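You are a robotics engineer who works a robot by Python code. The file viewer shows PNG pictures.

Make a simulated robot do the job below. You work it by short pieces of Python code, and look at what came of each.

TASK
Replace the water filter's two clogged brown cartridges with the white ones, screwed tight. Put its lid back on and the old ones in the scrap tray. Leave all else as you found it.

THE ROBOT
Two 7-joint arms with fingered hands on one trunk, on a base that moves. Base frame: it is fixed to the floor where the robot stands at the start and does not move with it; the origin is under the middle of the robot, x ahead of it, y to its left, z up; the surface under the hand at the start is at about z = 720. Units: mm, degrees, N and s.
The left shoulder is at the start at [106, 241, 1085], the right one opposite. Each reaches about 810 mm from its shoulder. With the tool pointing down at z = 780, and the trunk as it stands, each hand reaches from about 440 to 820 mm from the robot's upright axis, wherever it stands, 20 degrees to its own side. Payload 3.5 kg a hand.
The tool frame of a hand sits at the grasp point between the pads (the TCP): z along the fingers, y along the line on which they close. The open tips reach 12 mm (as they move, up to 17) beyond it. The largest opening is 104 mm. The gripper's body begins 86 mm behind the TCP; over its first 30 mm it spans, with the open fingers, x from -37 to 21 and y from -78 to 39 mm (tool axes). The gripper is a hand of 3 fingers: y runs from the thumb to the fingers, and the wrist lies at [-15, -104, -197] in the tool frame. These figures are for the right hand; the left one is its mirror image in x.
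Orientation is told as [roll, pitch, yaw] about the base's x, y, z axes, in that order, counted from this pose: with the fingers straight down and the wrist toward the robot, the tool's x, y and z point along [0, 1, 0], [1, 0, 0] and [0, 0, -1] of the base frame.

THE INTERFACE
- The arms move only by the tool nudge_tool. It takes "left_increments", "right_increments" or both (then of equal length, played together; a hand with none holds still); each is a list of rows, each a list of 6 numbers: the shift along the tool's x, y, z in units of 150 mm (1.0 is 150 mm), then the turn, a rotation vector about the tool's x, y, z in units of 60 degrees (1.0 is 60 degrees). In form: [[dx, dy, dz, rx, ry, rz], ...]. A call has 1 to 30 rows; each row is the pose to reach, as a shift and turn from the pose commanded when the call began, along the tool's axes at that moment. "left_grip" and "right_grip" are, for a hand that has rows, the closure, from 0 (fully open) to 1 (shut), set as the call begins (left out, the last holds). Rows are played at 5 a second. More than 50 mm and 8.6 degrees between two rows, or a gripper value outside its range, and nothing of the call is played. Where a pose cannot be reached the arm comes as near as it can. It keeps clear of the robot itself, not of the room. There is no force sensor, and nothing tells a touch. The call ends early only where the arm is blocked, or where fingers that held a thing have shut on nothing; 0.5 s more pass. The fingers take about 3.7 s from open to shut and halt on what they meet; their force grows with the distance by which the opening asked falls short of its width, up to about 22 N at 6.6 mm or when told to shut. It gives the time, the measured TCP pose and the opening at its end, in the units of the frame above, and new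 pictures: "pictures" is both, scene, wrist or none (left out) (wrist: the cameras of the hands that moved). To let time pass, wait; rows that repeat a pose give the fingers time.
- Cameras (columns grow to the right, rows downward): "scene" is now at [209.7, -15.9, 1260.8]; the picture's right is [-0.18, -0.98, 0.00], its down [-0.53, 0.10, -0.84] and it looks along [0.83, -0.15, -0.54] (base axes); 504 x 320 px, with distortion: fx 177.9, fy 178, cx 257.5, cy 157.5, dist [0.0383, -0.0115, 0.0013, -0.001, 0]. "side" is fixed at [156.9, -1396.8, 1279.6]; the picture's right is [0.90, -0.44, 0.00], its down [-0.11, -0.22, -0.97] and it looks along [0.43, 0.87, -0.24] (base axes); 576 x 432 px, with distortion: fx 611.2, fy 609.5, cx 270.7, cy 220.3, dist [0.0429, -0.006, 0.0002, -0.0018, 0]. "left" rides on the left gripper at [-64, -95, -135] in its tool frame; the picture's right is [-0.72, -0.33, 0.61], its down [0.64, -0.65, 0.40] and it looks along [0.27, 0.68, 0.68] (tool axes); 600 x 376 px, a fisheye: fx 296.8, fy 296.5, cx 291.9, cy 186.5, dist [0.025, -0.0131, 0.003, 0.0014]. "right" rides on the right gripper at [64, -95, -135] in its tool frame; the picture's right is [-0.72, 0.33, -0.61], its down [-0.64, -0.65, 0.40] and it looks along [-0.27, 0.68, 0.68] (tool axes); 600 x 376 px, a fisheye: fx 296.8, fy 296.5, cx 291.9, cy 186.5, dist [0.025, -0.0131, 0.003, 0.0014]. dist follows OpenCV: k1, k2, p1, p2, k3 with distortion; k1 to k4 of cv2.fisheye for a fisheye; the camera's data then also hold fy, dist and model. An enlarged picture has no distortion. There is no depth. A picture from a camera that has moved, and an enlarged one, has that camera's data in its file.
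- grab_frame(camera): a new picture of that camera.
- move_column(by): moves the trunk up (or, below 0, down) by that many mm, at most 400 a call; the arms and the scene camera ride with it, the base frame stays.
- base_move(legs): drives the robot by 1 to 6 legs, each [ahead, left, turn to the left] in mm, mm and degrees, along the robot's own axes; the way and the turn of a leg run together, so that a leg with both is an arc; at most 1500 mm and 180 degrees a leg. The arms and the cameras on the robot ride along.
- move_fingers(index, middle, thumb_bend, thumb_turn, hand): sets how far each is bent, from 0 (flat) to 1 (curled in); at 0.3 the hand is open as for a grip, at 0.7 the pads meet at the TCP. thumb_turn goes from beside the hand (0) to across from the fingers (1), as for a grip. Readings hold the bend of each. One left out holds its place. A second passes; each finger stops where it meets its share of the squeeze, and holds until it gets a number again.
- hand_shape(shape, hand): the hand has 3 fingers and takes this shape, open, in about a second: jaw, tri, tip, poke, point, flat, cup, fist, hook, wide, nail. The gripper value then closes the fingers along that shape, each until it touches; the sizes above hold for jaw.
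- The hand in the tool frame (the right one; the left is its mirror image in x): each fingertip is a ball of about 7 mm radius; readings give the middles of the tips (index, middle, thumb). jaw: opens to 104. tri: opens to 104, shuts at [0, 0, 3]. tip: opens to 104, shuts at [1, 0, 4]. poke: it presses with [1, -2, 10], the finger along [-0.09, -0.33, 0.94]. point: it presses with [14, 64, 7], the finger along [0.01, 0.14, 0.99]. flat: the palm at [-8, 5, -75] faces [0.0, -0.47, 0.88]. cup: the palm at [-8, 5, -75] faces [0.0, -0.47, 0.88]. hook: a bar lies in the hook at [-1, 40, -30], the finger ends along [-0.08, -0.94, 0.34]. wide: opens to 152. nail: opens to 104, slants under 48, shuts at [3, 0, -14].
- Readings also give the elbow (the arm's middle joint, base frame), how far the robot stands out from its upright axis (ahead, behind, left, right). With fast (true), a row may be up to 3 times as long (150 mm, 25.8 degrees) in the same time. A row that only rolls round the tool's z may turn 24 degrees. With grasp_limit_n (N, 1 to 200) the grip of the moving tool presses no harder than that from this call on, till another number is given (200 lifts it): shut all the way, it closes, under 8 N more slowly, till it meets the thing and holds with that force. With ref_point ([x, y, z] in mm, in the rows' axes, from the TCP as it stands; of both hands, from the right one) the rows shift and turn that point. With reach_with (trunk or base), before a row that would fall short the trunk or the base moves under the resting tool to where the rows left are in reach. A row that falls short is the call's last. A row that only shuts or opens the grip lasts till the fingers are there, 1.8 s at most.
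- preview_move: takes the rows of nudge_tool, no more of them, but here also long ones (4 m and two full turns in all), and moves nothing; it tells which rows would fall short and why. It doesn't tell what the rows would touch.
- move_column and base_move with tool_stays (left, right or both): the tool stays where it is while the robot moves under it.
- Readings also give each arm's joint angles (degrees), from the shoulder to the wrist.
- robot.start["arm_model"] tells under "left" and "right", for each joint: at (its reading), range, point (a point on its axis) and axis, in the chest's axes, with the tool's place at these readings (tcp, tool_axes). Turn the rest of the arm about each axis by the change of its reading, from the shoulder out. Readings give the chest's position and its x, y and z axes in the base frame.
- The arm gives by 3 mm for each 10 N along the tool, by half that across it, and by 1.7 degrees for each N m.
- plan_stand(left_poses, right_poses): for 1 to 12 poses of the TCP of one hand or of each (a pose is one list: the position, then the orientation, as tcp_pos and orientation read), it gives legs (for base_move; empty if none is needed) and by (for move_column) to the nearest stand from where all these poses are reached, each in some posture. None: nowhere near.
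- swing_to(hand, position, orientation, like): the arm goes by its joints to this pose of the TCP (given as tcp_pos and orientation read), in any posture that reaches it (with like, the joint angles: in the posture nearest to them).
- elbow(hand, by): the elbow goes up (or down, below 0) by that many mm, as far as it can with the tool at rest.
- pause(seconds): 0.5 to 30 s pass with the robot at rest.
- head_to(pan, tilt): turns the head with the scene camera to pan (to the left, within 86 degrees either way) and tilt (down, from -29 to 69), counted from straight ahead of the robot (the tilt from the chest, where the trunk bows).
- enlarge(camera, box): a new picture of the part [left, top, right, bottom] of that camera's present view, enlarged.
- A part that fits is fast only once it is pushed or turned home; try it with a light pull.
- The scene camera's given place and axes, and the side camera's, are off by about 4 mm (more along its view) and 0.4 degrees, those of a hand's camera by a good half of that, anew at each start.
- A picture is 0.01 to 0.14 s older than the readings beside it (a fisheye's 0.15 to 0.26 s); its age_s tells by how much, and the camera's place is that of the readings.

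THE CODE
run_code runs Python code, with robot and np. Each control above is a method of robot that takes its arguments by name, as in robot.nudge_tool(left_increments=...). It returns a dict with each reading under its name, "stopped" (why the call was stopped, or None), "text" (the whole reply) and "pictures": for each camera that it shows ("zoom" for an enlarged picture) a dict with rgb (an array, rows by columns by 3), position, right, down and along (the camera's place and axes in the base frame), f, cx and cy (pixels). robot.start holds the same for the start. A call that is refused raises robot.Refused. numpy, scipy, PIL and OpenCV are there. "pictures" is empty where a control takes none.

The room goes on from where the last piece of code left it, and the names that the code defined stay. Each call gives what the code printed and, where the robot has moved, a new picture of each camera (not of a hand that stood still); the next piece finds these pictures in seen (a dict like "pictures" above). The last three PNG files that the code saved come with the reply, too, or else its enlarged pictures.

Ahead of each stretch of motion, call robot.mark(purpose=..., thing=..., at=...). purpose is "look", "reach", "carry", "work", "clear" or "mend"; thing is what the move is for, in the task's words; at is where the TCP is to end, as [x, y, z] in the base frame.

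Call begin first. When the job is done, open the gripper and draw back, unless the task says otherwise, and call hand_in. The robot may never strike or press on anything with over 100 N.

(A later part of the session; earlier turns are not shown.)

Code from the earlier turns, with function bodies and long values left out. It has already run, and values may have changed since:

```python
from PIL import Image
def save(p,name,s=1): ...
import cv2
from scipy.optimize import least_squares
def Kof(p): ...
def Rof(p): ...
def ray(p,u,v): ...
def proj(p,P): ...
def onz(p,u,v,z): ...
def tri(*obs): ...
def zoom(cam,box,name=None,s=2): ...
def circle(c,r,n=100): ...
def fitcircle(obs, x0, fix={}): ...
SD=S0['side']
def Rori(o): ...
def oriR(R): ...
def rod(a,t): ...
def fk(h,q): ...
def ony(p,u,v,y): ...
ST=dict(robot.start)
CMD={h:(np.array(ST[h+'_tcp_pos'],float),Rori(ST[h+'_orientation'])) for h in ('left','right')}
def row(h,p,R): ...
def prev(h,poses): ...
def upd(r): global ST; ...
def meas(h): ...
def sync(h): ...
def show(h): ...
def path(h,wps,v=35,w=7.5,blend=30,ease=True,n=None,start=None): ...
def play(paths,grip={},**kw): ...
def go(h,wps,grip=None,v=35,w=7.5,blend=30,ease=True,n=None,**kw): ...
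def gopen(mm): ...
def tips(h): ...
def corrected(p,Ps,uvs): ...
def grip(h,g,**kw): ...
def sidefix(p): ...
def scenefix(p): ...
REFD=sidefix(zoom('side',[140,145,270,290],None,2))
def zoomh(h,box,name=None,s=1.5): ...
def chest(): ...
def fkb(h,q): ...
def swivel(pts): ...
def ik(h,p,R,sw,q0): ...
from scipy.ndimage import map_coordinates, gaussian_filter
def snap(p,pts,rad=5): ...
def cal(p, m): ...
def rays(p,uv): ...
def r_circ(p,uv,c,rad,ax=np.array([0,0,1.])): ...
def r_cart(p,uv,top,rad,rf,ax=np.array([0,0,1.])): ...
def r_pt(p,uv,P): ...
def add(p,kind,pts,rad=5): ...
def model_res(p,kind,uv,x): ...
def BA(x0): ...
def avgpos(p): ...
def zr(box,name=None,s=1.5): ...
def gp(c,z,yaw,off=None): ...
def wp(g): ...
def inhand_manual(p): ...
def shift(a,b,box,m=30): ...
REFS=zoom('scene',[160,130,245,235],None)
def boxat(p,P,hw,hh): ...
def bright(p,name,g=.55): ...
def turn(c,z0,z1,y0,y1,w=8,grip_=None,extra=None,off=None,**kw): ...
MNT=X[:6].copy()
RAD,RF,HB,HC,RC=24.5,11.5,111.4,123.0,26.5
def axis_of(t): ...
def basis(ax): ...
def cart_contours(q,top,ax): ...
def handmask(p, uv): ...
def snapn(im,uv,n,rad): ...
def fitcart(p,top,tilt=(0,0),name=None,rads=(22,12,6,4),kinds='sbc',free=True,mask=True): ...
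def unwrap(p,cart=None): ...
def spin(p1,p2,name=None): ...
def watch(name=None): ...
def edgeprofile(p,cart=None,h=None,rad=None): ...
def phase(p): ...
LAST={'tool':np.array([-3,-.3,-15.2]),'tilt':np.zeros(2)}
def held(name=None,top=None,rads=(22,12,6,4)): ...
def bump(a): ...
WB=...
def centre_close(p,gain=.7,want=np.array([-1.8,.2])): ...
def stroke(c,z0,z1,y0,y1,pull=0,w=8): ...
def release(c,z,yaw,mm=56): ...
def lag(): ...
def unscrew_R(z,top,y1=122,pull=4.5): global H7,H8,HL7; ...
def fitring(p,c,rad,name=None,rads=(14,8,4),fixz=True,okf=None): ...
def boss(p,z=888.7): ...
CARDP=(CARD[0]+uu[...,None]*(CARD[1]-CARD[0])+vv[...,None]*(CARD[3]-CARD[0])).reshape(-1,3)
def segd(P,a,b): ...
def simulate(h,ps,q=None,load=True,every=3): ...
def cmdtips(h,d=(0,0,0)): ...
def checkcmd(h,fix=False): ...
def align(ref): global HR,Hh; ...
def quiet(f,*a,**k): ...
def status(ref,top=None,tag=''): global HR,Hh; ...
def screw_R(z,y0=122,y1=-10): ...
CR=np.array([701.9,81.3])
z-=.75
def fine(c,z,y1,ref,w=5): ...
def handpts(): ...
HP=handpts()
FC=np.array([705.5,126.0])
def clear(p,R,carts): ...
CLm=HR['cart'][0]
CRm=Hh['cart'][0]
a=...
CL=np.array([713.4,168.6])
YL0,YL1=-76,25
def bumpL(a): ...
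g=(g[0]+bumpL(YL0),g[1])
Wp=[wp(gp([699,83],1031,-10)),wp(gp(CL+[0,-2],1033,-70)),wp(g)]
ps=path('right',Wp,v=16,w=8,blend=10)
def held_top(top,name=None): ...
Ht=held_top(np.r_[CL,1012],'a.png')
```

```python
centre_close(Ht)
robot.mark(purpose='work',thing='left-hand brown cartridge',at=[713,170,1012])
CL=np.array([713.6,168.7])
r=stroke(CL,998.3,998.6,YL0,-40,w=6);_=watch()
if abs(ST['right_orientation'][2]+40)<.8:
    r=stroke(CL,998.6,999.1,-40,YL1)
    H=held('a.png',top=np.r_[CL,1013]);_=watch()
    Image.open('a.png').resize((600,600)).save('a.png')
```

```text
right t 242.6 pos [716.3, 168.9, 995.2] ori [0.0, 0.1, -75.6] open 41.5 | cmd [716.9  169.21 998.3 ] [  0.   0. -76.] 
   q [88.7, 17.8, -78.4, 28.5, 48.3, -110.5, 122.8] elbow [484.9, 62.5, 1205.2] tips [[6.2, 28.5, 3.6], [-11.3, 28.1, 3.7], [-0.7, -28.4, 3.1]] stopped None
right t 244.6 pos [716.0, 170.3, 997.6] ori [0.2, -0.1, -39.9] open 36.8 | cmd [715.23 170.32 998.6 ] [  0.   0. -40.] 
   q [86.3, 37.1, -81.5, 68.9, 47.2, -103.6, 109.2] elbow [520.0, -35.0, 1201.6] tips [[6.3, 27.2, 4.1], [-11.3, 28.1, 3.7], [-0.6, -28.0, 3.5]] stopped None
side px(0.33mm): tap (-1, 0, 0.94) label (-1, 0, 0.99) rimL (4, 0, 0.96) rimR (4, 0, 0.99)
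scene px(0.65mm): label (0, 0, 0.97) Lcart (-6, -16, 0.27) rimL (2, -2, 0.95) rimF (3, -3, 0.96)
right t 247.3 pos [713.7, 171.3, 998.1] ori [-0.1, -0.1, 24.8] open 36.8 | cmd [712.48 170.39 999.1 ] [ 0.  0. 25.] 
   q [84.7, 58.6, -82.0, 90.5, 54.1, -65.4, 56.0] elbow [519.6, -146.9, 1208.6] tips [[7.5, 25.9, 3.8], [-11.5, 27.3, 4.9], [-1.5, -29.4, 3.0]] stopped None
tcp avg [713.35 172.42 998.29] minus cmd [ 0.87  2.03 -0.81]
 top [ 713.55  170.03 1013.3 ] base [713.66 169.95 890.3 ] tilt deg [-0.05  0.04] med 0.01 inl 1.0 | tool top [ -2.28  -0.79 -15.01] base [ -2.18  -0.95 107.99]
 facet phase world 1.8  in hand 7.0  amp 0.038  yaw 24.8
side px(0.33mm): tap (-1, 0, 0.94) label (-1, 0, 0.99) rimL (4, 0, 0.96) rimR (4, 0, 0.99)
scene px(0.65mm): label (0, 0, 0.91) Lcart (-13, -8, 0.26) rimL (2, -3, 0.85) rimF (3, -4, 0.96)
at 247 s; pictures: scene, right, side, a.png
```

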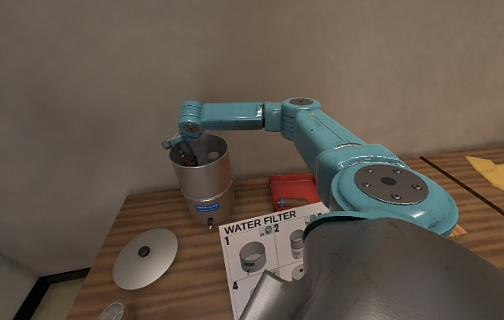

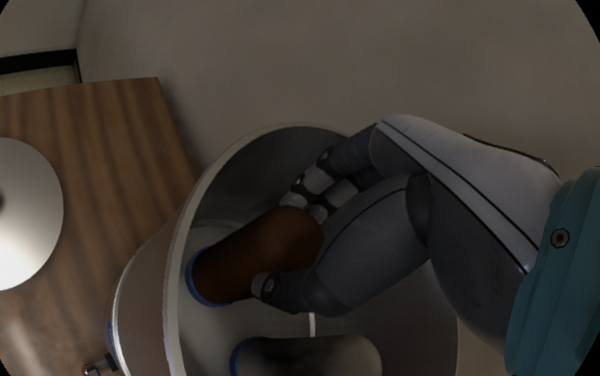

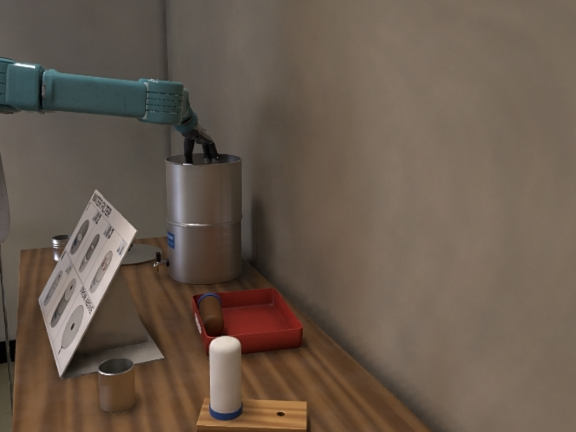

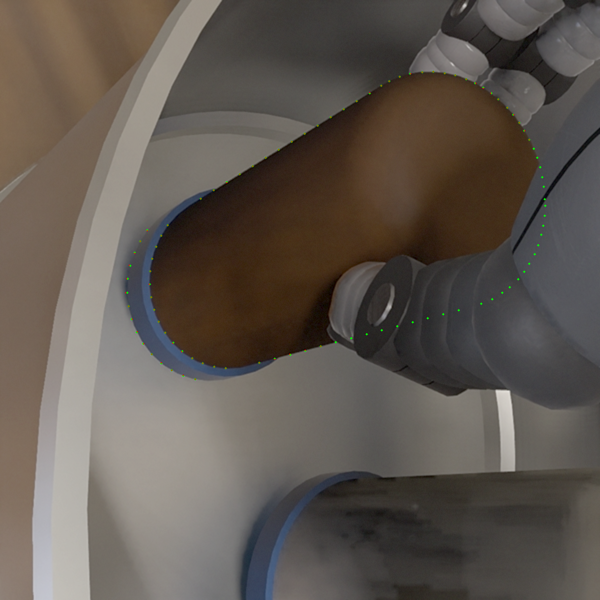

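```python
def watch2():
    d=sidefix(zoom('side',[140,145,270,290],None,2));s=zoom('scene',[160,130,245,235],None);S=scenefix(REFS);f=lambda t:(int(t[0]),int(t[1]))
    o=[f(shift(REFD,d,boxat(REFD,[580,140,770],50,50))),f(shift(REFD,d,boxat(REFD,[803,90,1035],20,25))),f(shift(REFS,s,boxat(S,[605,138,835],70,25))),f(shift(REFS2,s,boxat(S,[698,82,1005],45,25)))]
    print('    tap,rimR,label,white',o);return max(abs(a) for b in o for a in b)
REFS2=zoom('scene',[160,130,245,235],None)
def statusL():
    global Hh
    Hh=quiet(held);t,R=Hh['tcp']
    print('top',Hh['cart'][0],'tool',LAST['tool'],'phase %.1f'%quiet(phase,Hh),'yaw',ST['right_orientation'][2],'lag',t-CMD['right'][0],'thumb',ST['right_fingertips'][2],'elbow z',ST['right_elbow'][2])
def farfix(a): return np.array([1.5,.3,1.5])*np.exp(-((a-YL0)/25)**2)
def unscrew_L(z,y1=YL1,pull=0):
    ya=oriR(CMD['right'][1])[2]
    quiet(release,CL+bumpL(ya)[:2],z,ya)
    quiet(turn,CL,z,z,ya,YL0,w=WB,extra=lambda a:bumpL(a)+farfix(a))
    Ht=quiet(held_top,np.r_[CL,z+13.8]);print('  before grip',LAST['tool'],'q',ST['right_joint angles'])
    quiet(centre_close,Ht,.6)
    quiet(stroke,CL,z,z+(y1-YL0)/120,YL0,y1,pull=pull)
    LAST['tool']=np.array([-2,0,-14.5]);statusL();return watch2()
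z=999.1;CL=np.array([713.3,168.6])
for i in range(5):
    m=unscrew_L(z);z+=.84
    if m>12: print('filter moved');break
Image.fromarray(Hh['rgb'][::3,::3]).save('s.png')
```

```text
before grip [ -0.68  -1.66 -12.69] q [89.0, 17.5, -78.0, 28.0, 47.7, -111.1, 122.6]
top [ 713.68  169.33 1013.77] tool [ -2.12  -0.1  -12.42] phase 3.6 yaw 25.4 lag [0.71 1.04 1.42] thumb [0.5, -27.5, 3.1] elbow z 1206.4
    tap,rimR,label,white [(-1, 0), (4, 0), (0, 0), (-1, 1)]
  before grip [  0.2   -1.83 -12.77] q [89.0, 17.8, -77.3, 28.7, 47.1, -111.6, 122.9]
top [ 713.14  169.24 1015.12] tool [ -3.81   0.05 -12.39] phase 4.7 yaw 25.2 lag [-0.67  2.38  1.94] thumb [-0.6, -26.5, 3.0] elbow z 1204.2
    tap,rimR,label,white [(-1, 0), (4, 0), (0, 0), (0, 2)]
  before grip [ -2.06   0.17 -13.34] q [88.7, 17.3, -76.2, 27.9, 46.0, -111.3, 122.3]
top [ 713.18  169.98 1014.98] tool [ -1.41  -0.22 -13.07] phase 4.4 yaw 25.0 lag [0.65 1.02 0.28] thumb [0.1, -27.7, 3.9] elbow z 1207.2
    tap,rimR,label,white [(-1, 0), (3, 0), (0, 1), (-1, 3)]
  before grip [ -0.78   0.67 -12.16] q [89.0, 18.7, -77.8, 30.8, 48.1, -112.0, 123.7]
top [ 713.12  168.9  1016.23] tool [ -2.25  -1.06 -13.09] phase 6.1 yaw 25.0 lag [1.01 1.14 0.69] thumb [-0.8, -28.7, 3.0] elbow z 1211.1
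    tap,rimR,label,white [(-1, 0), (2, 0), (0, 0), (-2, 2)]
  before grip [ -1.81  -0.19 -11.45] q [88.9, 18.0, -76.4, 29.2, 46.5, -111.8, 122.6]
top [ 710.23  169.18 1016.85] tool [ -2.93  -1.74 -12.31] phase 7.1 yaw 25.1 lag [-1.59  2.28  1.24] thumb [0.5, -28.9, 2.6] elbow z 1205.8
    tap,rimR,label,white [(-1, 0), (0, 0), (0, 0), (0, 3)]
at 294 s; pictures: scene, right, side, s.png
```

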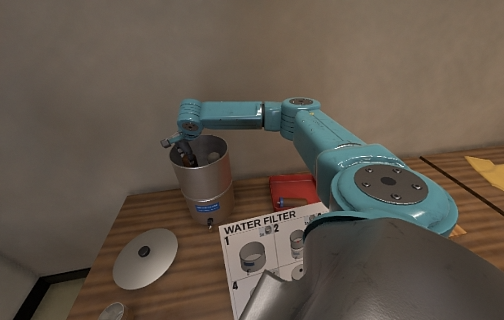

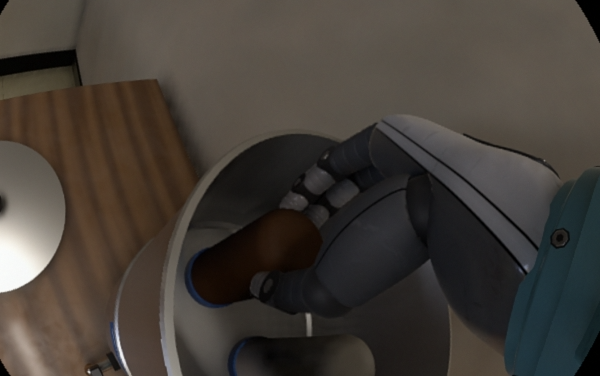

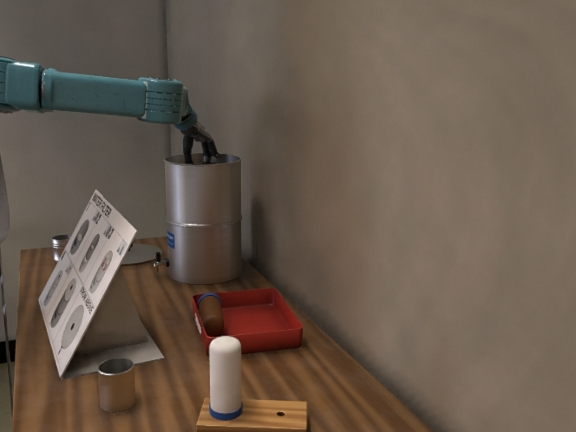

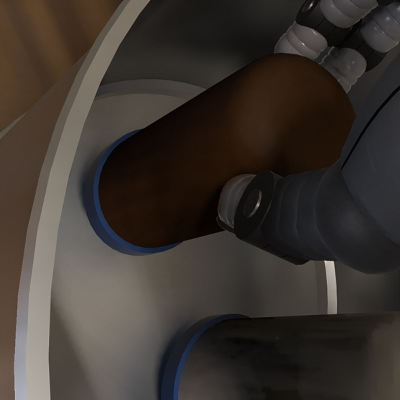

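```python
z-=1.0
for i in range(5):
    m=unscrew_L(z,pull=4.5 if i==4 else 0);z+=.84
    if m>12: print('filter moved');break
Image.fromarray(Hh['rgb'][::3,::3]).save('s.png')
```

```text
before grip [ -3.4   -0.14 -12.44] q [88.8, 17.8, -75.9, 28.9, 45.9, -111.6, 122.7]
top [ 710.43  168.7  1017.3 ] tool [ -3.49  -1.4  -13.5 ] phase 7.5 yaw 25.2 lag [-1.9   2.25  0.68] thumb [1.0, -27.9, 2.9] elbow z 1207.9
    tap,rimR,label,white [(-1, 0), (0, 0), (0, 0), (0, 4)]
  before grip [ -4.81   1.53 -12.08] q [89.7, 16.7, -77.8, 26.4, 47.4, -110.8, 121.5]
top [ 709.93  169.28 1018.66] tool [ -2.2   -1.34 -13.58] phase 7.6 yaw 25.2 lag [-1.99  1.53  1.09] thumb [1.8, -29.3, 2.6] elbow z 1205.1
    tap,rimR,label,white [(-1, 0), (0, 0), (0, 0), (0, 4)]
  before grip [ -1.1   -0.3  -13.09] q [89.1, 17.8, -76.4, 28.9, 46.4, -112.0, 122.5]
top [ 709.77  169.44 1020.37] tool [ -3.72  -1.98 -13.84] phase 7.5 yaw 25.2 lag [-2.1   3.38  1.72] thumb [0.4, -29.0, 3.3] elbow z 1208.2
    tap,rimR,label,white [(-1, 0), (0, 0), (0, 0), (1, 2)]
  before grip [ -1.9   -0.5  -12.64] q [89.9, 17.9, -79.2, 28.9, 49.1, -111.7, 122.9]
top [ 711.07  169.81 1020.5 ] tool [ -3.47  -1.16 -13.81] phase 7.3 yaw 25.1 lag [-1.47  3.19  1.04] thumb [0.9, -29.5, 2.8] elbow z 1209.0
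    tap,rimR,label,white [(-1, 0), (0, 0), (0, 0), (-1, 4)]
  before grip [ -3.53  -0.71 -13.86] q [89.0, 17.8, -76.2, 28.9, 46.3, -112.0, 122.6]
top [ 713.29  169.26 1024.17] tool [ -2.25  -1.12 -14.9 ] phase 8.3 yaw 25.0 lag [ 1.14  1.56 -1.72] thumb [0.0, -28.4, 2.8] elbow z 1212.4
    tap,rimR,label,white [(-1, 0), (0, 0), (0, 1), (0, 4)]
at 340 s; pictures: scene, right, side, s.png
```

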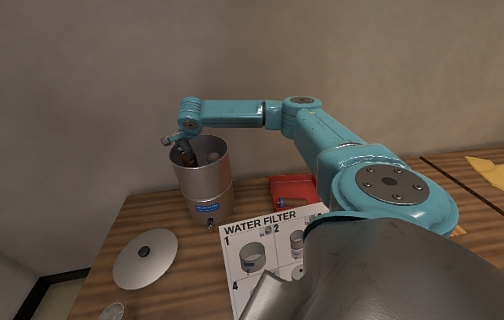

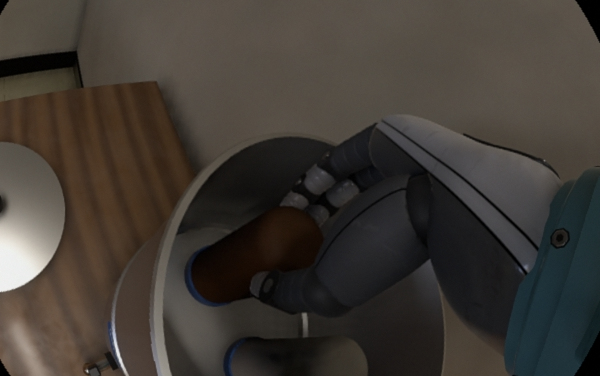

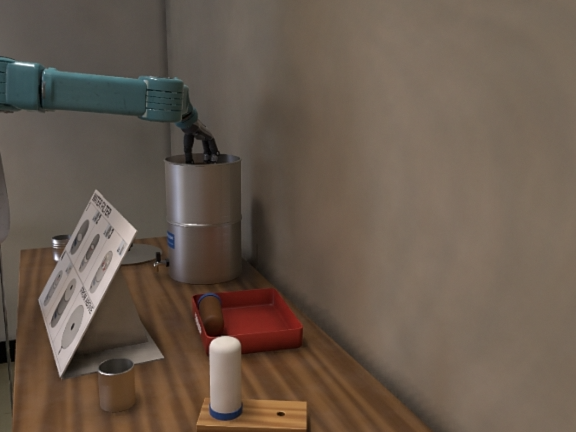

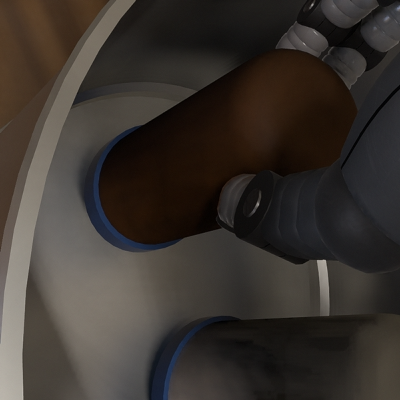

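```python
robot.mark(purpose='carry',thing='left-hand brown cartridge',at=[680,-300,810])
r=go('right',[wp(gp([711.5,168],1021,23))],v=6)
statusL();m=watch2()
if m<7:
    r=go('right',[wp(gp([710,166],1100,15)),wp(gp([706,150],1197,5))],v=26,blend=30)
    Zr10=zr([70,150,295,375],'b.png',2)
    watch2()
```

```text
right t 341.3 pos [712.1, 170.9, 1020.4] ori [0.0, 0.1, 23.0] open 38.0 | cmd [ 710.44  169.72 1021.  ] [ 0.  0. 23.] 
   q [86.7, 58.3, -81.0, 91.1, 55.1, -69.2, 56.9] elbow [518.1, -141.6, 1213.8] tips [[5.5, 26.1, 4.3], [-11.4, 27.0, 4.5], [0.0, -28.4, 2.8]] stopped None
top [ 711.18  168.98 1035.72] tool [ -1.79  -1.26 -14.6 ] phase 6.3 yaw 23.0 lag [1.18 1.38 0.12] thumb [0.0, -28.4, 2.8] elbow z 1213.8
    tap,rimR,label,white [(-1, 0), (0, 0), (0, 1), (0, 4)]
right t 343.5 pos [703.5, 152.9, 1197.2] ori [0.1, 0.0, 5.2] open 38.0 | cmd [ 705.53  151.97 1197.  ] [0. 0. 5.] 
   q [104.9, 52.3, -73.9, 86.6, 59.0, -99.1, 62.7] elbow [521.4, -115.1, 1279.0] tips [[5.5, 26.1, 4.3], [-11.4, 27.0, 4.5], [0.0, -28.4, 2.8]] stopped None
tcp avg [ 703.59  153.9  1196.99] minus cmd [-1.93  1.94 -0.01]
    tap,rimR,label,white [(-1, 0), (0, 0), (0, 2), (-3, 12)]
at 343 s; pictures: scene, right, side, b.png
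```

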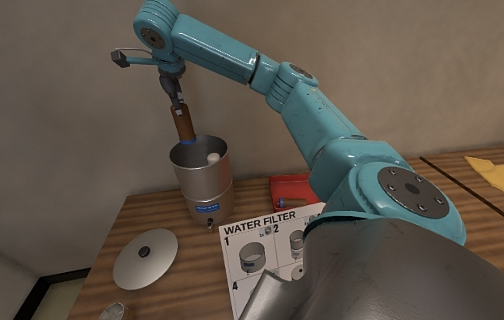

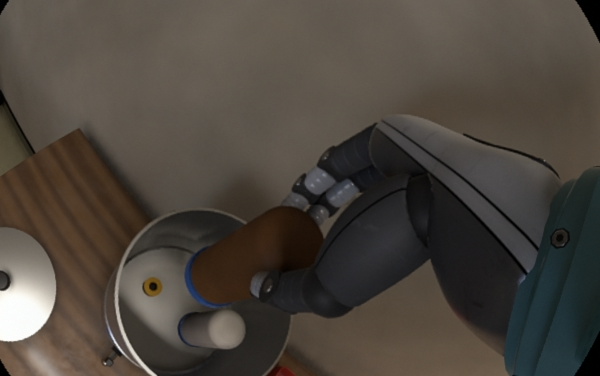

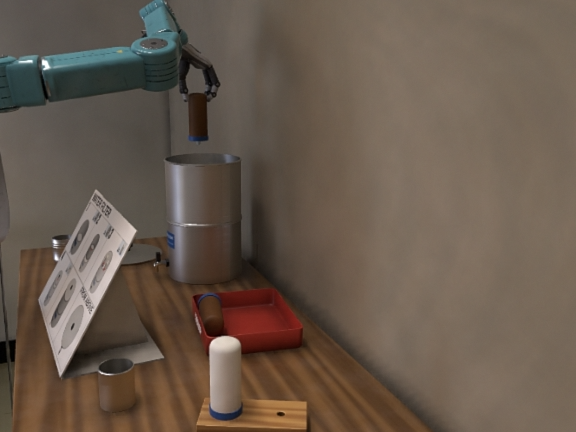

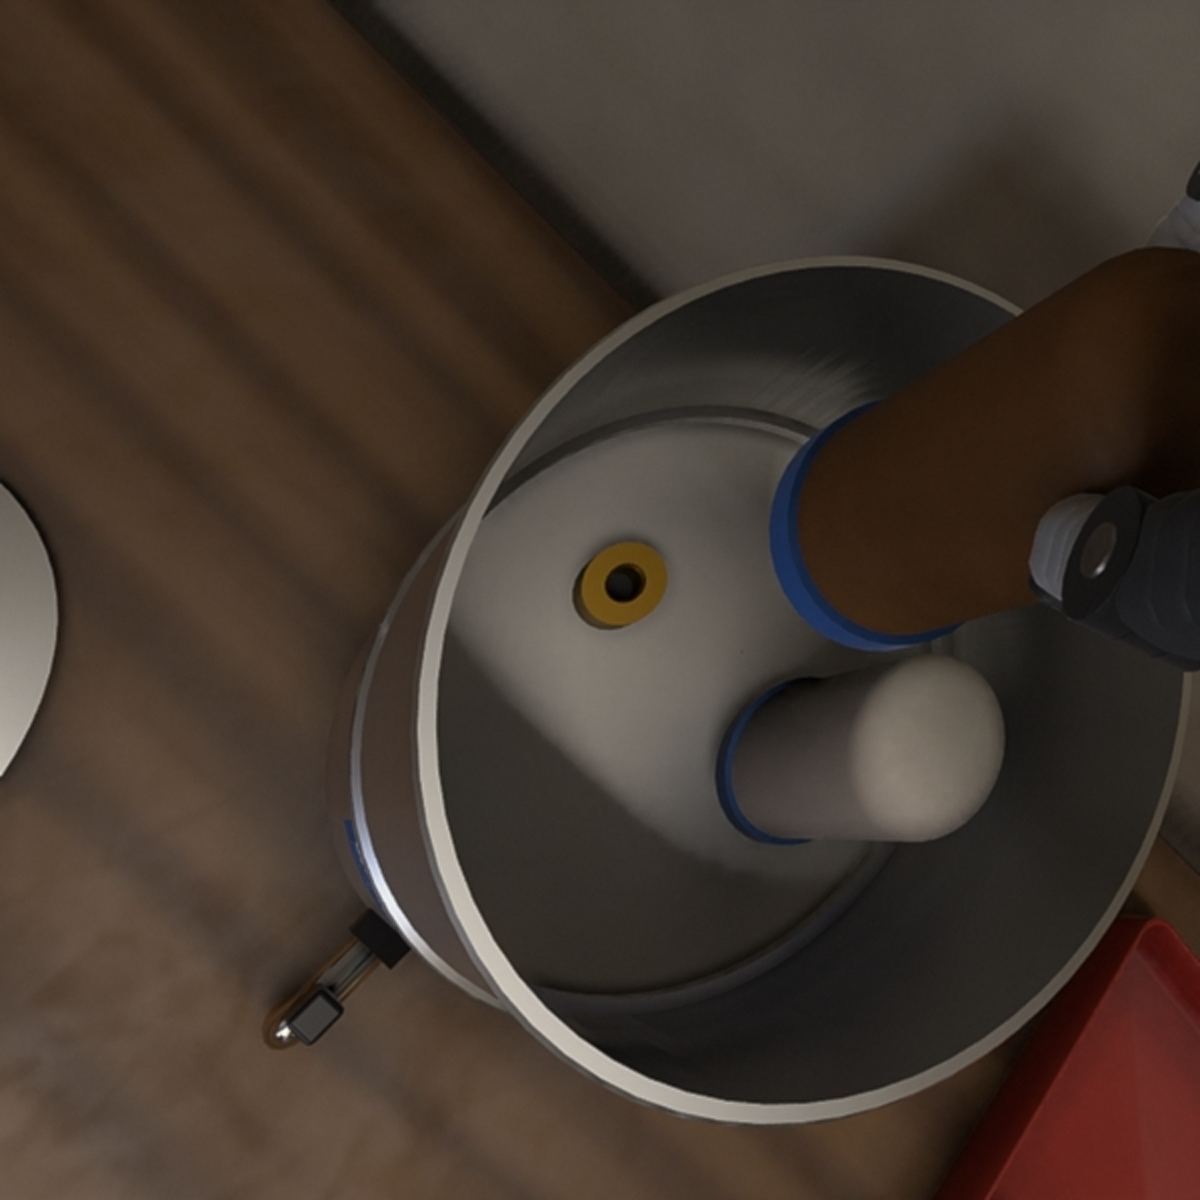

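```python
tw,aw=fitcart(Zr10,[698,82,1011]);bw=tw-aw*HC
skL=fitring(Zr10,onz(cal(Zr10,MNT),625,583,887),6.7,rads=(4,3))[:3];print('socket',skL,'rel white base',skL-bw)
rimc=fitring(Zr10,[705.5,126,1042.5],98.6,rads=(6,4));print('mirror of white',2*rimc[:2]-bw[:2])
def cardclear(pts): return min(segd(CARDP,a,b)-r_ for a,b,r_ in [(pts[1],pts[3],60),(pts[3],pts[3],72),(pts[3],pts[5],50)])
for P in ([680,-297,798,0,65,-115],[680,-290,812,0,55,-112],[685,-292,805,0,60,-100]):
    q=np.array([152,125.6,-146.7,51.8,99.9,-63.4,93.3]);print(P)
    for sw in (60,75,90,105,120,135):
        q,e,pts=ik('right',np.array(P[:3],float),Rori(P[3:]),sw,q);print('  ',sw,q.round(0),round(e,1),round(cardclear(pts)))
ps=path('right',[[680,-60,1187,0,0,-22],[675,-245,1000,0,28,-72]],v=42,w=8,blend=70);q=simulate('right',ps,every=4)
```

```text
top [ 698.47   82.99 1011.85] base [699.05  82.58 888.85] tilt deg [-0.27  0.19] med 0.06 inl 0.93 | tool top [-70.48 -11.53 185.02] base [-71.16 -10.99 308.02]
 ring [711.33 169.85 887.     6.54] med 0.01
socket [711.33 169.85 887.  ] rel white base [12.28 87.27 -1.85]
 ring [ 704.69  126.47 1042.5    98.38] med 0.06
mirror of white [710.32 170.36]
[680, -297, 798, 0, 65, -115]
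   60 [ 172.  126. -142.   35.   83.  -74.   83.] 0.0 14
   75 [ 168.  122. -153.   35.   97.  -69.   83.] 0.0 23
   90 [ 165.  118. -165.   35.  112.  -65.   81.] 0.0 34
   105 [ 163.  114. -178.   35.  127.  -61.   79.] 0.0 45
   120 [ 164.  110. -193.   35.  144.  -57.   75.] 0.0 55
   135 [ 170.  106. -213.   35.  161.  -55.   70.] 0.0 64
[680, -290, 812, 0, 55, -112]
   60 [ 167.  127. -140.   50.   71.  -78.   95.] 0.0 21
   75 [ 161.  122. -149.   50.   84.  -71.   97.] 0.0 37
   90 [ 155.  116. -157.   50.   98.  -65.   97.] 0.0 54
   105 [ 150.  111. -167.   50.  112.  -58.   95.] 0.0 72
   120 [ 148.  104. -178.   50.  128.  -52.   91.] 0.0 88
   135 [ 151.   98. -195.   50.  146.  -48.   85.] 0.0 101
[685, -292, 805, 0, 60, -100]
   60 [ 197.  118. -166.   11.   81.  -77.   62.] 3.6 53
   75 [ 220.  118. -375.   11.  272.  -77.   50.] 3.6 53
   90 [ 219.  119. -388.   11.  286.  -78.   51.] 3.6 53
   105 [ 218.  120. -395.   11.  294.  -79.   51.] 3.6 53
   120 [ 218.  120. -396.   11.  294.  -79.   51.] 3.6 53
   135 [ 218.  120. -396.   11.  294.  -79.   51.] 3.6 53
0 [ 704.  135. 1196.] q [ 105.   55.  -74.   89.   59. -100.   64.] err 0 elb [ 520. -128. 1280.] card 212 filt 77 wall 59
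4 [ 685.  -21. 1187.] q [ 105.   77.  -72.  106.   60. -110.   75.] err 0 elb [ 484. -238. 1264.] card 205 filt 30 wall 64
8 [ 678. -140. 1106.] q [  98.   95.  -77.  104.   68. -103.   90.] err 0 elb [ 427. -311. 1247.] card 183 filt 119 wall 67
12 [ 675. -236. 1009.] q [ 93. 103. -90.  87.  80. -88.  96.] err 0 elb [ 396. -336. 1242.] card 179 filt 189 wall 66
13 [ 675. -245. 1000.] q [ 93. 103. -91.  85.  82. -87.  96.] err 0 elb [ 395. -336. 1242.] card 179 filt 195 wall 60
at 343 s; pictures: none, as the robot has not moved
```

```python
Rt2=Rori([0,59,-116])
r=go('right',[[680,-60,1187,0,0,-22],[672,-245,1000,0,28,-72],[669,-288,880,Rt2]],v=42,w=8,blend=70)
q=np.array(ST['right_joint angles']);sw=swivel(fkb('right',q)[2]);print(sw)
for s_ in (sw,sw-15,60):
    q1,e,pts=ik('right',np.array([669,-292,806.]),Rt2,s_,q);print(s_,q1.round(0),round(cardclear(pts)))
```

```text
right t 348.0 pos [671.7, -287.1, 879.1] ori [0.4, 58.8, -115.7] open 37.8 | cmd [ 669. -288.  880.] [  -0.   59. -116.] 
   q [107.4, 110.0, -130.8, 68.2, 122.4, -53.4, 102.3] elbow [359.9, -354.3, 1205.9] tips [[6.0, 27.2, 3.7], [-11.6, 27.0, 4.3], [0.0, -28.4, 2.8]] stopped None
113.81391862765173
113.81391862765173 [ 141.  110. -166.   53.  125.  -52.   92.] 66
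98.81391862765173 [ 146.  116. -157.   53.  109.  -58.   96.] 49
60 [ 163.  130. -136.   53.   74.  -76.   97.] 5
at 348 s; pictures: scene, right, side
```

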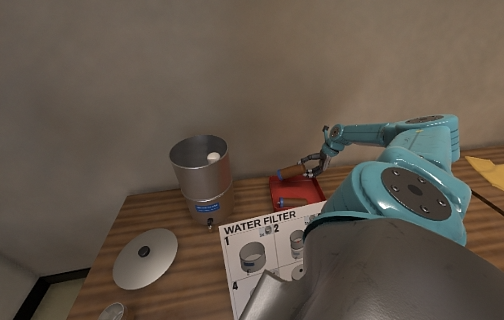

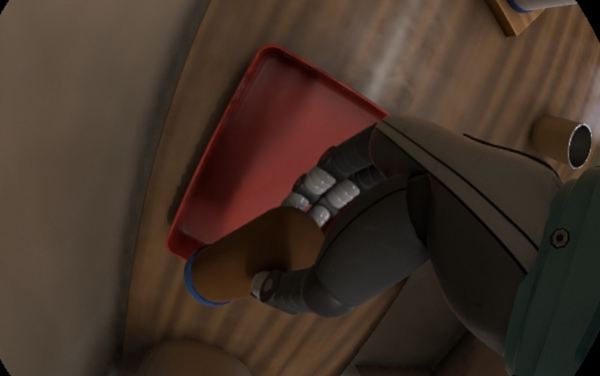

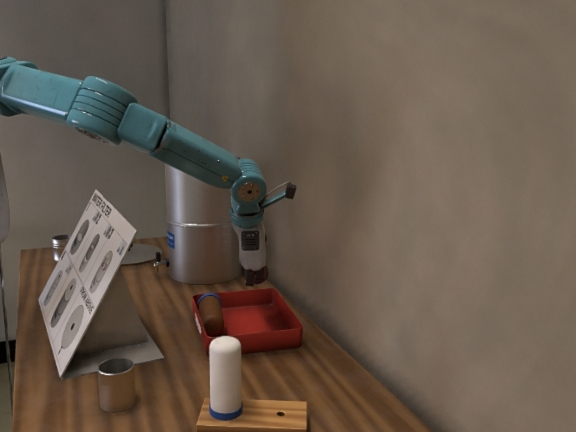

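```python
r=go('right',[[669,-292,805.5,Rt2]],v=20)
robot.mark(purpose='clear',thing='left-hand brown cartridge',at=[660,-300,890])
r=grip('right',gopen(98))
Zs12=zoom('scene',[255,150,365,220],'b.png',1.5)
```

```text
right t 350.7 pos [668.6, -294.1, 802.8] ori [0.1, 59.1, -115.7] open 37.8 | cmd [ 669.  -292.   805.5] [  -0.   59. -116.] 
   q [159.4, 128.0, -139.8, 53.2, 80.9, -72.0, 97.4] elbow [347.8, -309.5, 1075.7] tips [[6.4, 26.2, 4.0], [-11.6, 27.0, 4.3], [0.0, -28.4, 2.8]] stopped None
right t 352.5 pos [668.7, -294.0, 802.9] ori [0.2, 59.2, -115.9] open 95.6 | cmd [ 669.  -292.   805.5] [  -0.   59. -116.] 
   q [159.4, 128.1, -139.7, 53.1, 80.9, -72.0, 97.4] elbow [347.8, -309.5, 1075.7] tips [[6.2, 56.6, 3.4], [-10.8, 56.6, 4.1], [0.7, -56.3, 2.1]] stopped None
at 353 s; pictures: scene, right, side, b.png
```

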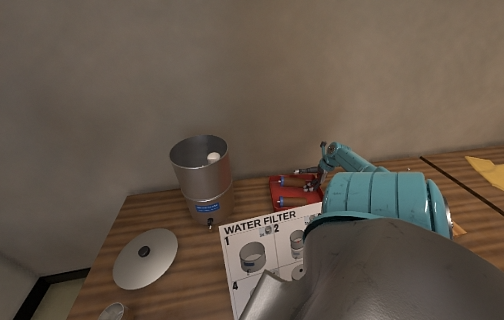

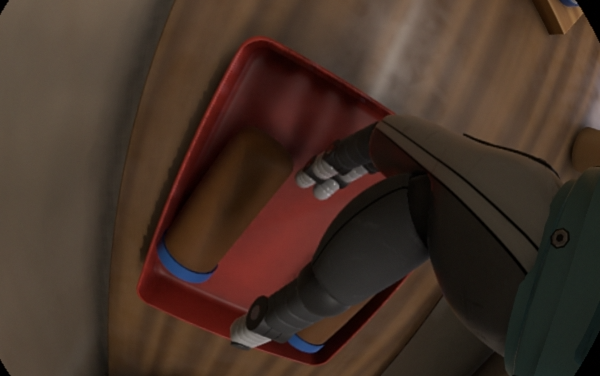

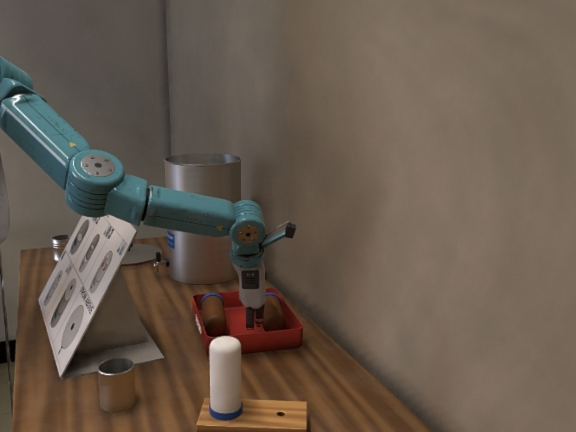

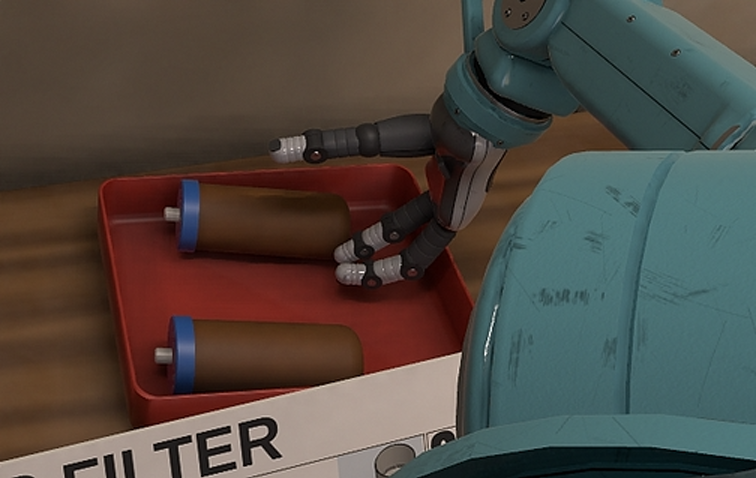

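```python
print('card',shift(SD,seen['side'],(40,270,110,380),8))
cw=np.array([480,-584.8]);YW=-65
Wp=[[664,-298,890,0,55,-110],[570,-460,950,0,22,-82],wp(gp(cw,910,YW))]
ps=path('right',Wp,v=40,w=8,blend=60);simulate('right',[CMD['right']]+ps+[gp(cw,853,YW)],load=False,every=2)
t=robot.preview_move(right_increments=[row('right',*x) for x in ps+[gp(cw,853,YW)]])['text'];print(t)
if t.startswith('every'):
    robot.mark(purpose='reach',thing='second white cartridge',at=[481,-583,854])
    r=play({'right':ps},{'right':gopen(66)})
    Zw1=zr([130,185,320,375],None,2);fitcart(Zw1,[480,-585,869],name='a.png',rads=(35,22,12,6,4))
    Image.open('a.png').resize((600,600)).save('a.png')
    print('card',shift(SD,robot.grab_frame(camera='side')['pictures']['side'],(40,230,130,380),8))
```

```text
card (0, 0, 0.98)
0 [ 669. -292.  806.] q [ 160.  128. -140.   53.   81.  -72.   98.] err 0 elb [ 349. -308. 1077.] card 13 filt 289 wall 77
2 [ 666. -295.  850.] q [ 152.  125. -134.   61.   81.  -77.  101.] err 0 elb [ 343. -325. 1097.] card 43 filt 291 wall 73
4 [ 649. -324.  899.] q [ 141.  123. -123.   67.   79.  -85.   99.] err 0 elb [ 335. -344. 1128.] card 84 filt 315 wall 78
6 [ 616. -380.  920.] q [ 130.  124. -113.   71.   72.  -88.   89.] err 0 elb [ 316. -360. 1149.] card 113 filt 365 wall 100
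8 [ 583. -436.  939.] q [ 121.  127. -106.   76.   65.  -88.   79.] err 0 elb [ 291. -372. 1166.] card 137 filt 408 wall 129
10 [ 546. -494.  938.] q [ 115.  134. -103.   81.   58.  -80.   70.] err 0 elb [ 249. -380. 1171.] card 147 filt 408 wall 175
12 [ 504. -552.  920.] q [ 113.  143. -106.   83.   50.  -66.   61.] err 0 elb [ 199. -379. 1164.] card 145 filt 408 wall 224
14 [ 482. -584.  910.] q [ 113.  148. -107.   82.   46.  -57.   56.] err 0 elb [ 177. -375. 1159.] card 145 filt 408 wall 241
15 [ 482. -584.  853.] q [ 120.  147. -115.   76.   41.  -51.   57.] err 0 elb [ 188. -367. 1130.] card 117 filt 408 wall 241
every row is in reach
right fingertips at the last pose, as now bent (base frame): [[511.0, -631.0, 849.0], [496.0, -640.0, 849.0], [457.0, -532.0, 851.0]]
right t 355.8 pos [480.0, -580.6, 907.1] ori [-0.1, -0.1, -64.8] open 65.9 | cmd [ 481.69 -583.68  910.  ] [  0.   0. -65.] 
   q [106.1, 146.2, -111.7, 83.0, 48.7, -51.4, 63.2] elbow [180.4, -382.0, 1187.6] tips [[5.5, 40.3, 4.3], [-11.5, 40.5, 3.3], [0.4, -41.6, 2.9]] stopped None
tcp avg [ 480.66 -580.51  907.59] minus cmd [-1.02  3.17 -2.41]
 top [ 481.11 -582.66  869.  ] base [ 481.22 -584.15  746.01] tilt deg [-0.05  0.69] med 0.07 inl 1.0 | tool top [-0.44  2.06 38.6 ] base [ -0.76   3.24 161.59]
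card (0, 0, 0.97)
at 356 s; pictures: scene, right, side, a.png
```

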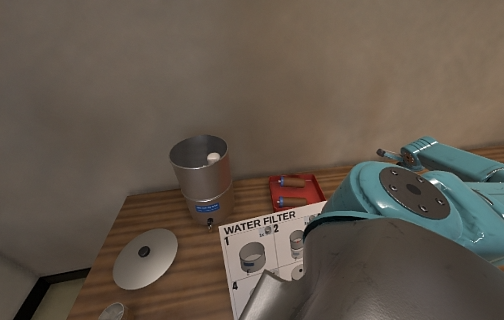

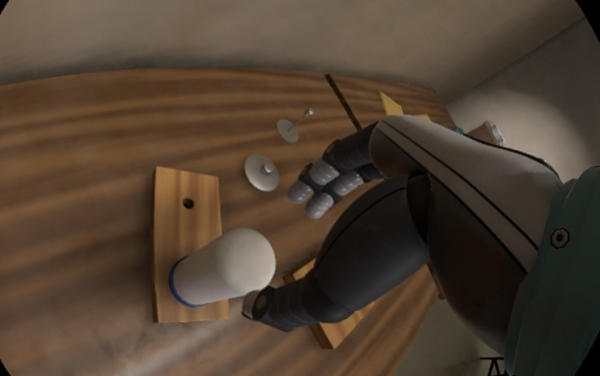

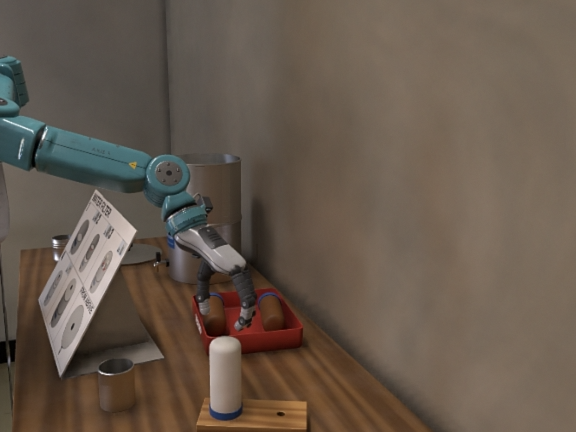

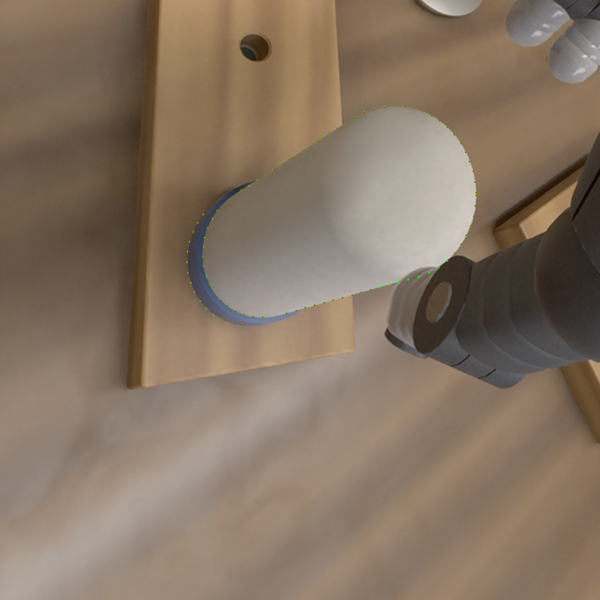

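```python
cw=np.array([481.4,-585.3])
r=go('right',[wp(gp(cw,885,YW)),wp(gp(cw,854.5,YW))],v=20,blend=10)
Hw=held(None,top=[481.1,-583,869],rads=(30,20,12,6,4))
if np.linalg.norm(LAST['tool']-[-2,-1,-15])<5:
    if np.linalg.norm(LAST['tool'][:2]-[-2,-1])>1.8:
        centre_close(Hw,want=np.array([-2,-1.]))
        if ST['right_opening']>44: grip('right',1.0)
    else: grip('right',1.0)
    robot.mark(purpose='carry',thing='second white cartridge',at=[710,171,1006])
    r=go('right',[CMD['right'][0]+[0,0,45]],v=16)
    Hw2=held('a.png');Image.open('a.png').resize((600,600)).save('a.png')
    Wp=[[560,-500,1040,0,0,-50],[665,-120,1195,0,0,-5],[700,110,1200,0,0,15],wp(gp([711,165],1172,22))]
    ps=path('right',Wp,v=44,w=8,blend=60);simulate('right',ps,every=3)
    print(robot.preview_move(right_increments=[row('right',*x) for x in ps])['text'])
```

```text
right t 357.1 pos [483.9, -582.6, 854.0] ori [-0.2, -0.2, -64.9] open 65.9 | cmd [ 483.09 -584.18  854.5 ] [  0.   0. -65.] 
   q [104.1, 140.1, -124.7, 76.3, 48.7, -39.9, 73.1] elbow [210.5, -385.5, 1188.9] tips [[5.5, 40.3, 4.3], [-11.5, 40.5, 3.3], [0.4, -41.6, 2.9]] stopped None
tcp avg [ 482.86 -581.75  854.28] minus cmd [-0.23  2.43 -0.22]
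 top [ 481.11 -579.9   867.75] base [ 481.26 -581.41  744.76] tilt deg [-0.07  0.71] med 0.05 inl 1.0 | tool top [ -0.85  -2.37 -13.48] base [ -0.92  -1.37 109.52]
 facet phase world 0.7  in hand 5.6  amp 0.037  yaw -64.9
right t 359.0 pos [484.0, -582.6, 854.1] ori [-0.1, -0.2, -64.9] open 38.5 | cmd [ 483.09 -584.18  854.5 ] [  0.   0. -65.] 
   q [104.1, 140.1, -124.6, 76.3, 48.7, -40.0, 73.1] elbow [210.5, -386.9, 1187.6] tips [[5.5, 25.8, 4.1], [-10.3, 26.5, 3.9], [0.5, -28.9, 2.1]] stopped None
right t 360.5 pos [485.7, -584.6, 899.1] ori [-0.1, -0.1, -64.9] open 38.2 | cmd [ 483.09 -584.18  899.5 ] [  0.   0. -65.] 
   q [93.5, 140.0, -119.1, 81.2, 55.1, -40.5, 73.9] elbow [207.1, -391.2, 1233.1] tips [[5.5, 25.8, 4.1], [-10.3, 26.5, 3.9], [0.5, -28.9, 2.1]] stopped None
tcp avg [ 485.76 -583.75  899.14] minus cmd [ 2.68  0.44 -0.36]
 top [ 482.47 -582.71  914.26] base [ 486.08 -582.56  791.31] tilt deg [-1.68 -0.07] med 0.06 inl 1.0 | tool top [ -2.57  -2.31 -15.12] base [  0.97  -1.13 107.83]
 facet phase world 10.0  in hand 4.9  amp 0.037  yaw -64.9
0 [ 490. -576.  913.] q [  91.  141. -117.   84.   56.  -42.   73.] err 0 elb [ 204. -390. 1241.] card 142 filt 407 wall 232
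3 [ 541. -521. 1004.] q [ 80. 141. -99.  95.  65. -49.  66.] err 0 elb [ 208. -386. 1292.] card 164 filt 407 wall 180
6 [ 580. -427. 1070.] q [ 74. 141. -84. 107.  71. -56.  63.] err 0 elb [ 217. -379. 1321.] card 156 filt 377 wall 141
9 [ 612. -313. 1116.] q [ 69. 136. -68. 117.  75. -64.  63.] err 0 elb [ 250. -373. 1335.] card 171 filt 316 wall 114
12 [ 643. -199. 1163.] q [ 62. 123. -48. 117.  79. -74.  61.] err 0 elb [ 319. -359. 1333.] card 209 filt 200 wall 89
15 [ 671.  -81. 1195.] q [ 45.  96. -12. 111.  72. -95.  57.] err 0 elb [ 429. -306. 1274.] card 210 filt 88 wall 72
18 [ 690.   45. 1199.] q [  71.   58.  -22.  101.   46. -115.   42.] err 0 elb [ 513. -162. 1191.] card 150 filt 24 wall 65
21 [ 708.  153. 1179.] q [  78.   44.  -31.   88.   41. -106.   35.] err 0 elb [ 522.  -84. 1190.] card 152 filt 54 wall 61
22 [ 710.  167. 1172.] q [  78.   42.  -32.   86.   40. -104.   34.] err 0 elb [ 522.  -76. 1188.] card 150 filt 39 wall 60
every row is in reach
right fingertips at the last pose, as now bent (base frame): [[732.0, 183.0, 1168.0], [739.0, 167.0, 1168.0], [683.0, 156.0, 1169.0]]
at 361 s; pictures: scene, right, side, a.png
```

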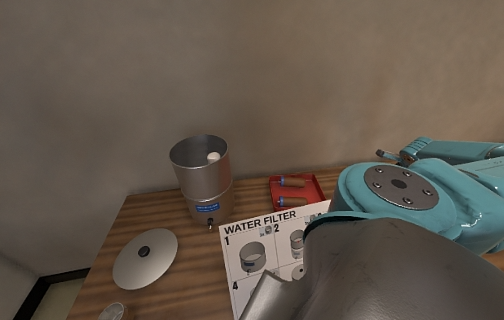

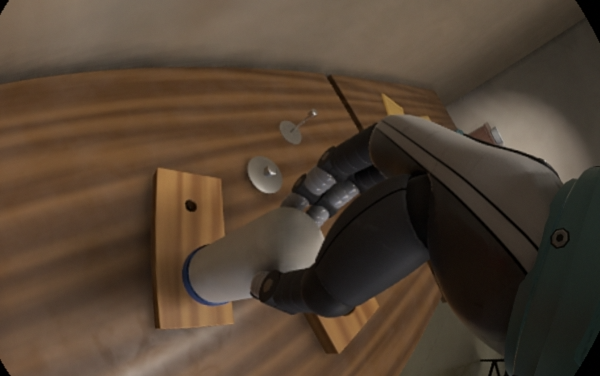

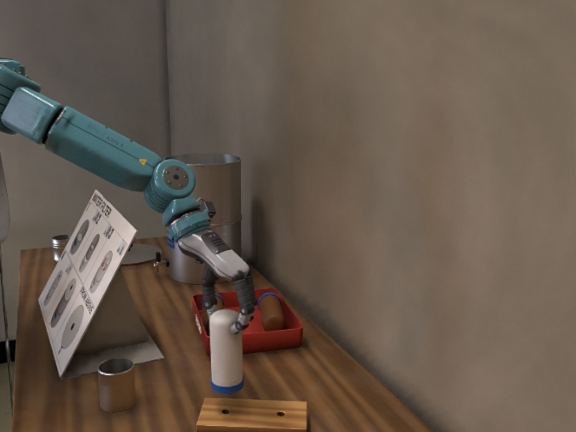

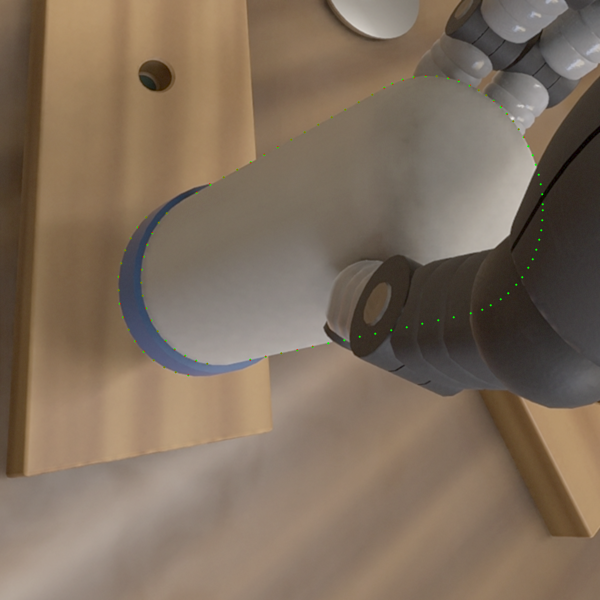

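```python
r=play({'right':ps})
Hw3=held('a.png',rads=(35,22,12,6,4));Image.open('a.png').resize((600,600)).save('a.png')
Zr11=zr([70,150,295,375],'b.png',2)
Zd12=sidefix(zoom('side',[150,95,246,167]))
fitcart(Zd12,Hw3['cart'][0]+[3,0,-4],rads=(30,15,8,4),mask=False)
Zs13=scenefix(zoom('scene',[140,95,240,158]))
fitcart(Zs13,Hw3['cart'][0],rads=(35,25,15,8,4),mask=False)
```

```text
right t 365.9 pos [709.7, 168.9, 1171.1] ori [0.0, 0.0, 21.9] open 37.9 | cmd [ 709.97  166.74 1172.  ] [ 0.  0. 22.] 
   q [-32.9, 136.4, 34.3, 86.4, 96.1, -54.5, 54.1] elbow [474.9, -119.5, 1399.2] tips [[5.5, 25.8, 4.1], [-10.3, 26.5, 3.9], [0.5, -28.9, 2.1]] stopped None
tcp avg [ 708.56  169.08 1172.05] minus cmd [-1.41  2.33  0.05]
 top [ 707.11  165.78 1187.33] base [ 708.21  167.68 1064.35] tilt deg [-0.51 -0.88] med 0.06 inl 1.0 | tool top [ -2.52  -2.57 -15.28] base [ -1.17  -0.85 107.7 ]
 facet phase world 7.0  in hand 5.1  amp 0.035  yaw 21.9
tcp avg [ 708.56  169.08 1172.05] minus cmd [-1.41  2.33  0.05]
 top [ 712.35  168.5  1183.54] base [ 712.44  171.21 1060.57] tilt deg [-0.04 -1.26] med 0.04 inl 0.99 
 top [ 707.12  162.86 1185.95] base [ 710.58  165.03 1063.01] tilt deg [-1.62 -1.01] med 0.09 inl 0.95
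at 366 s; pictures: scene, right, side, a.png, b.png
```

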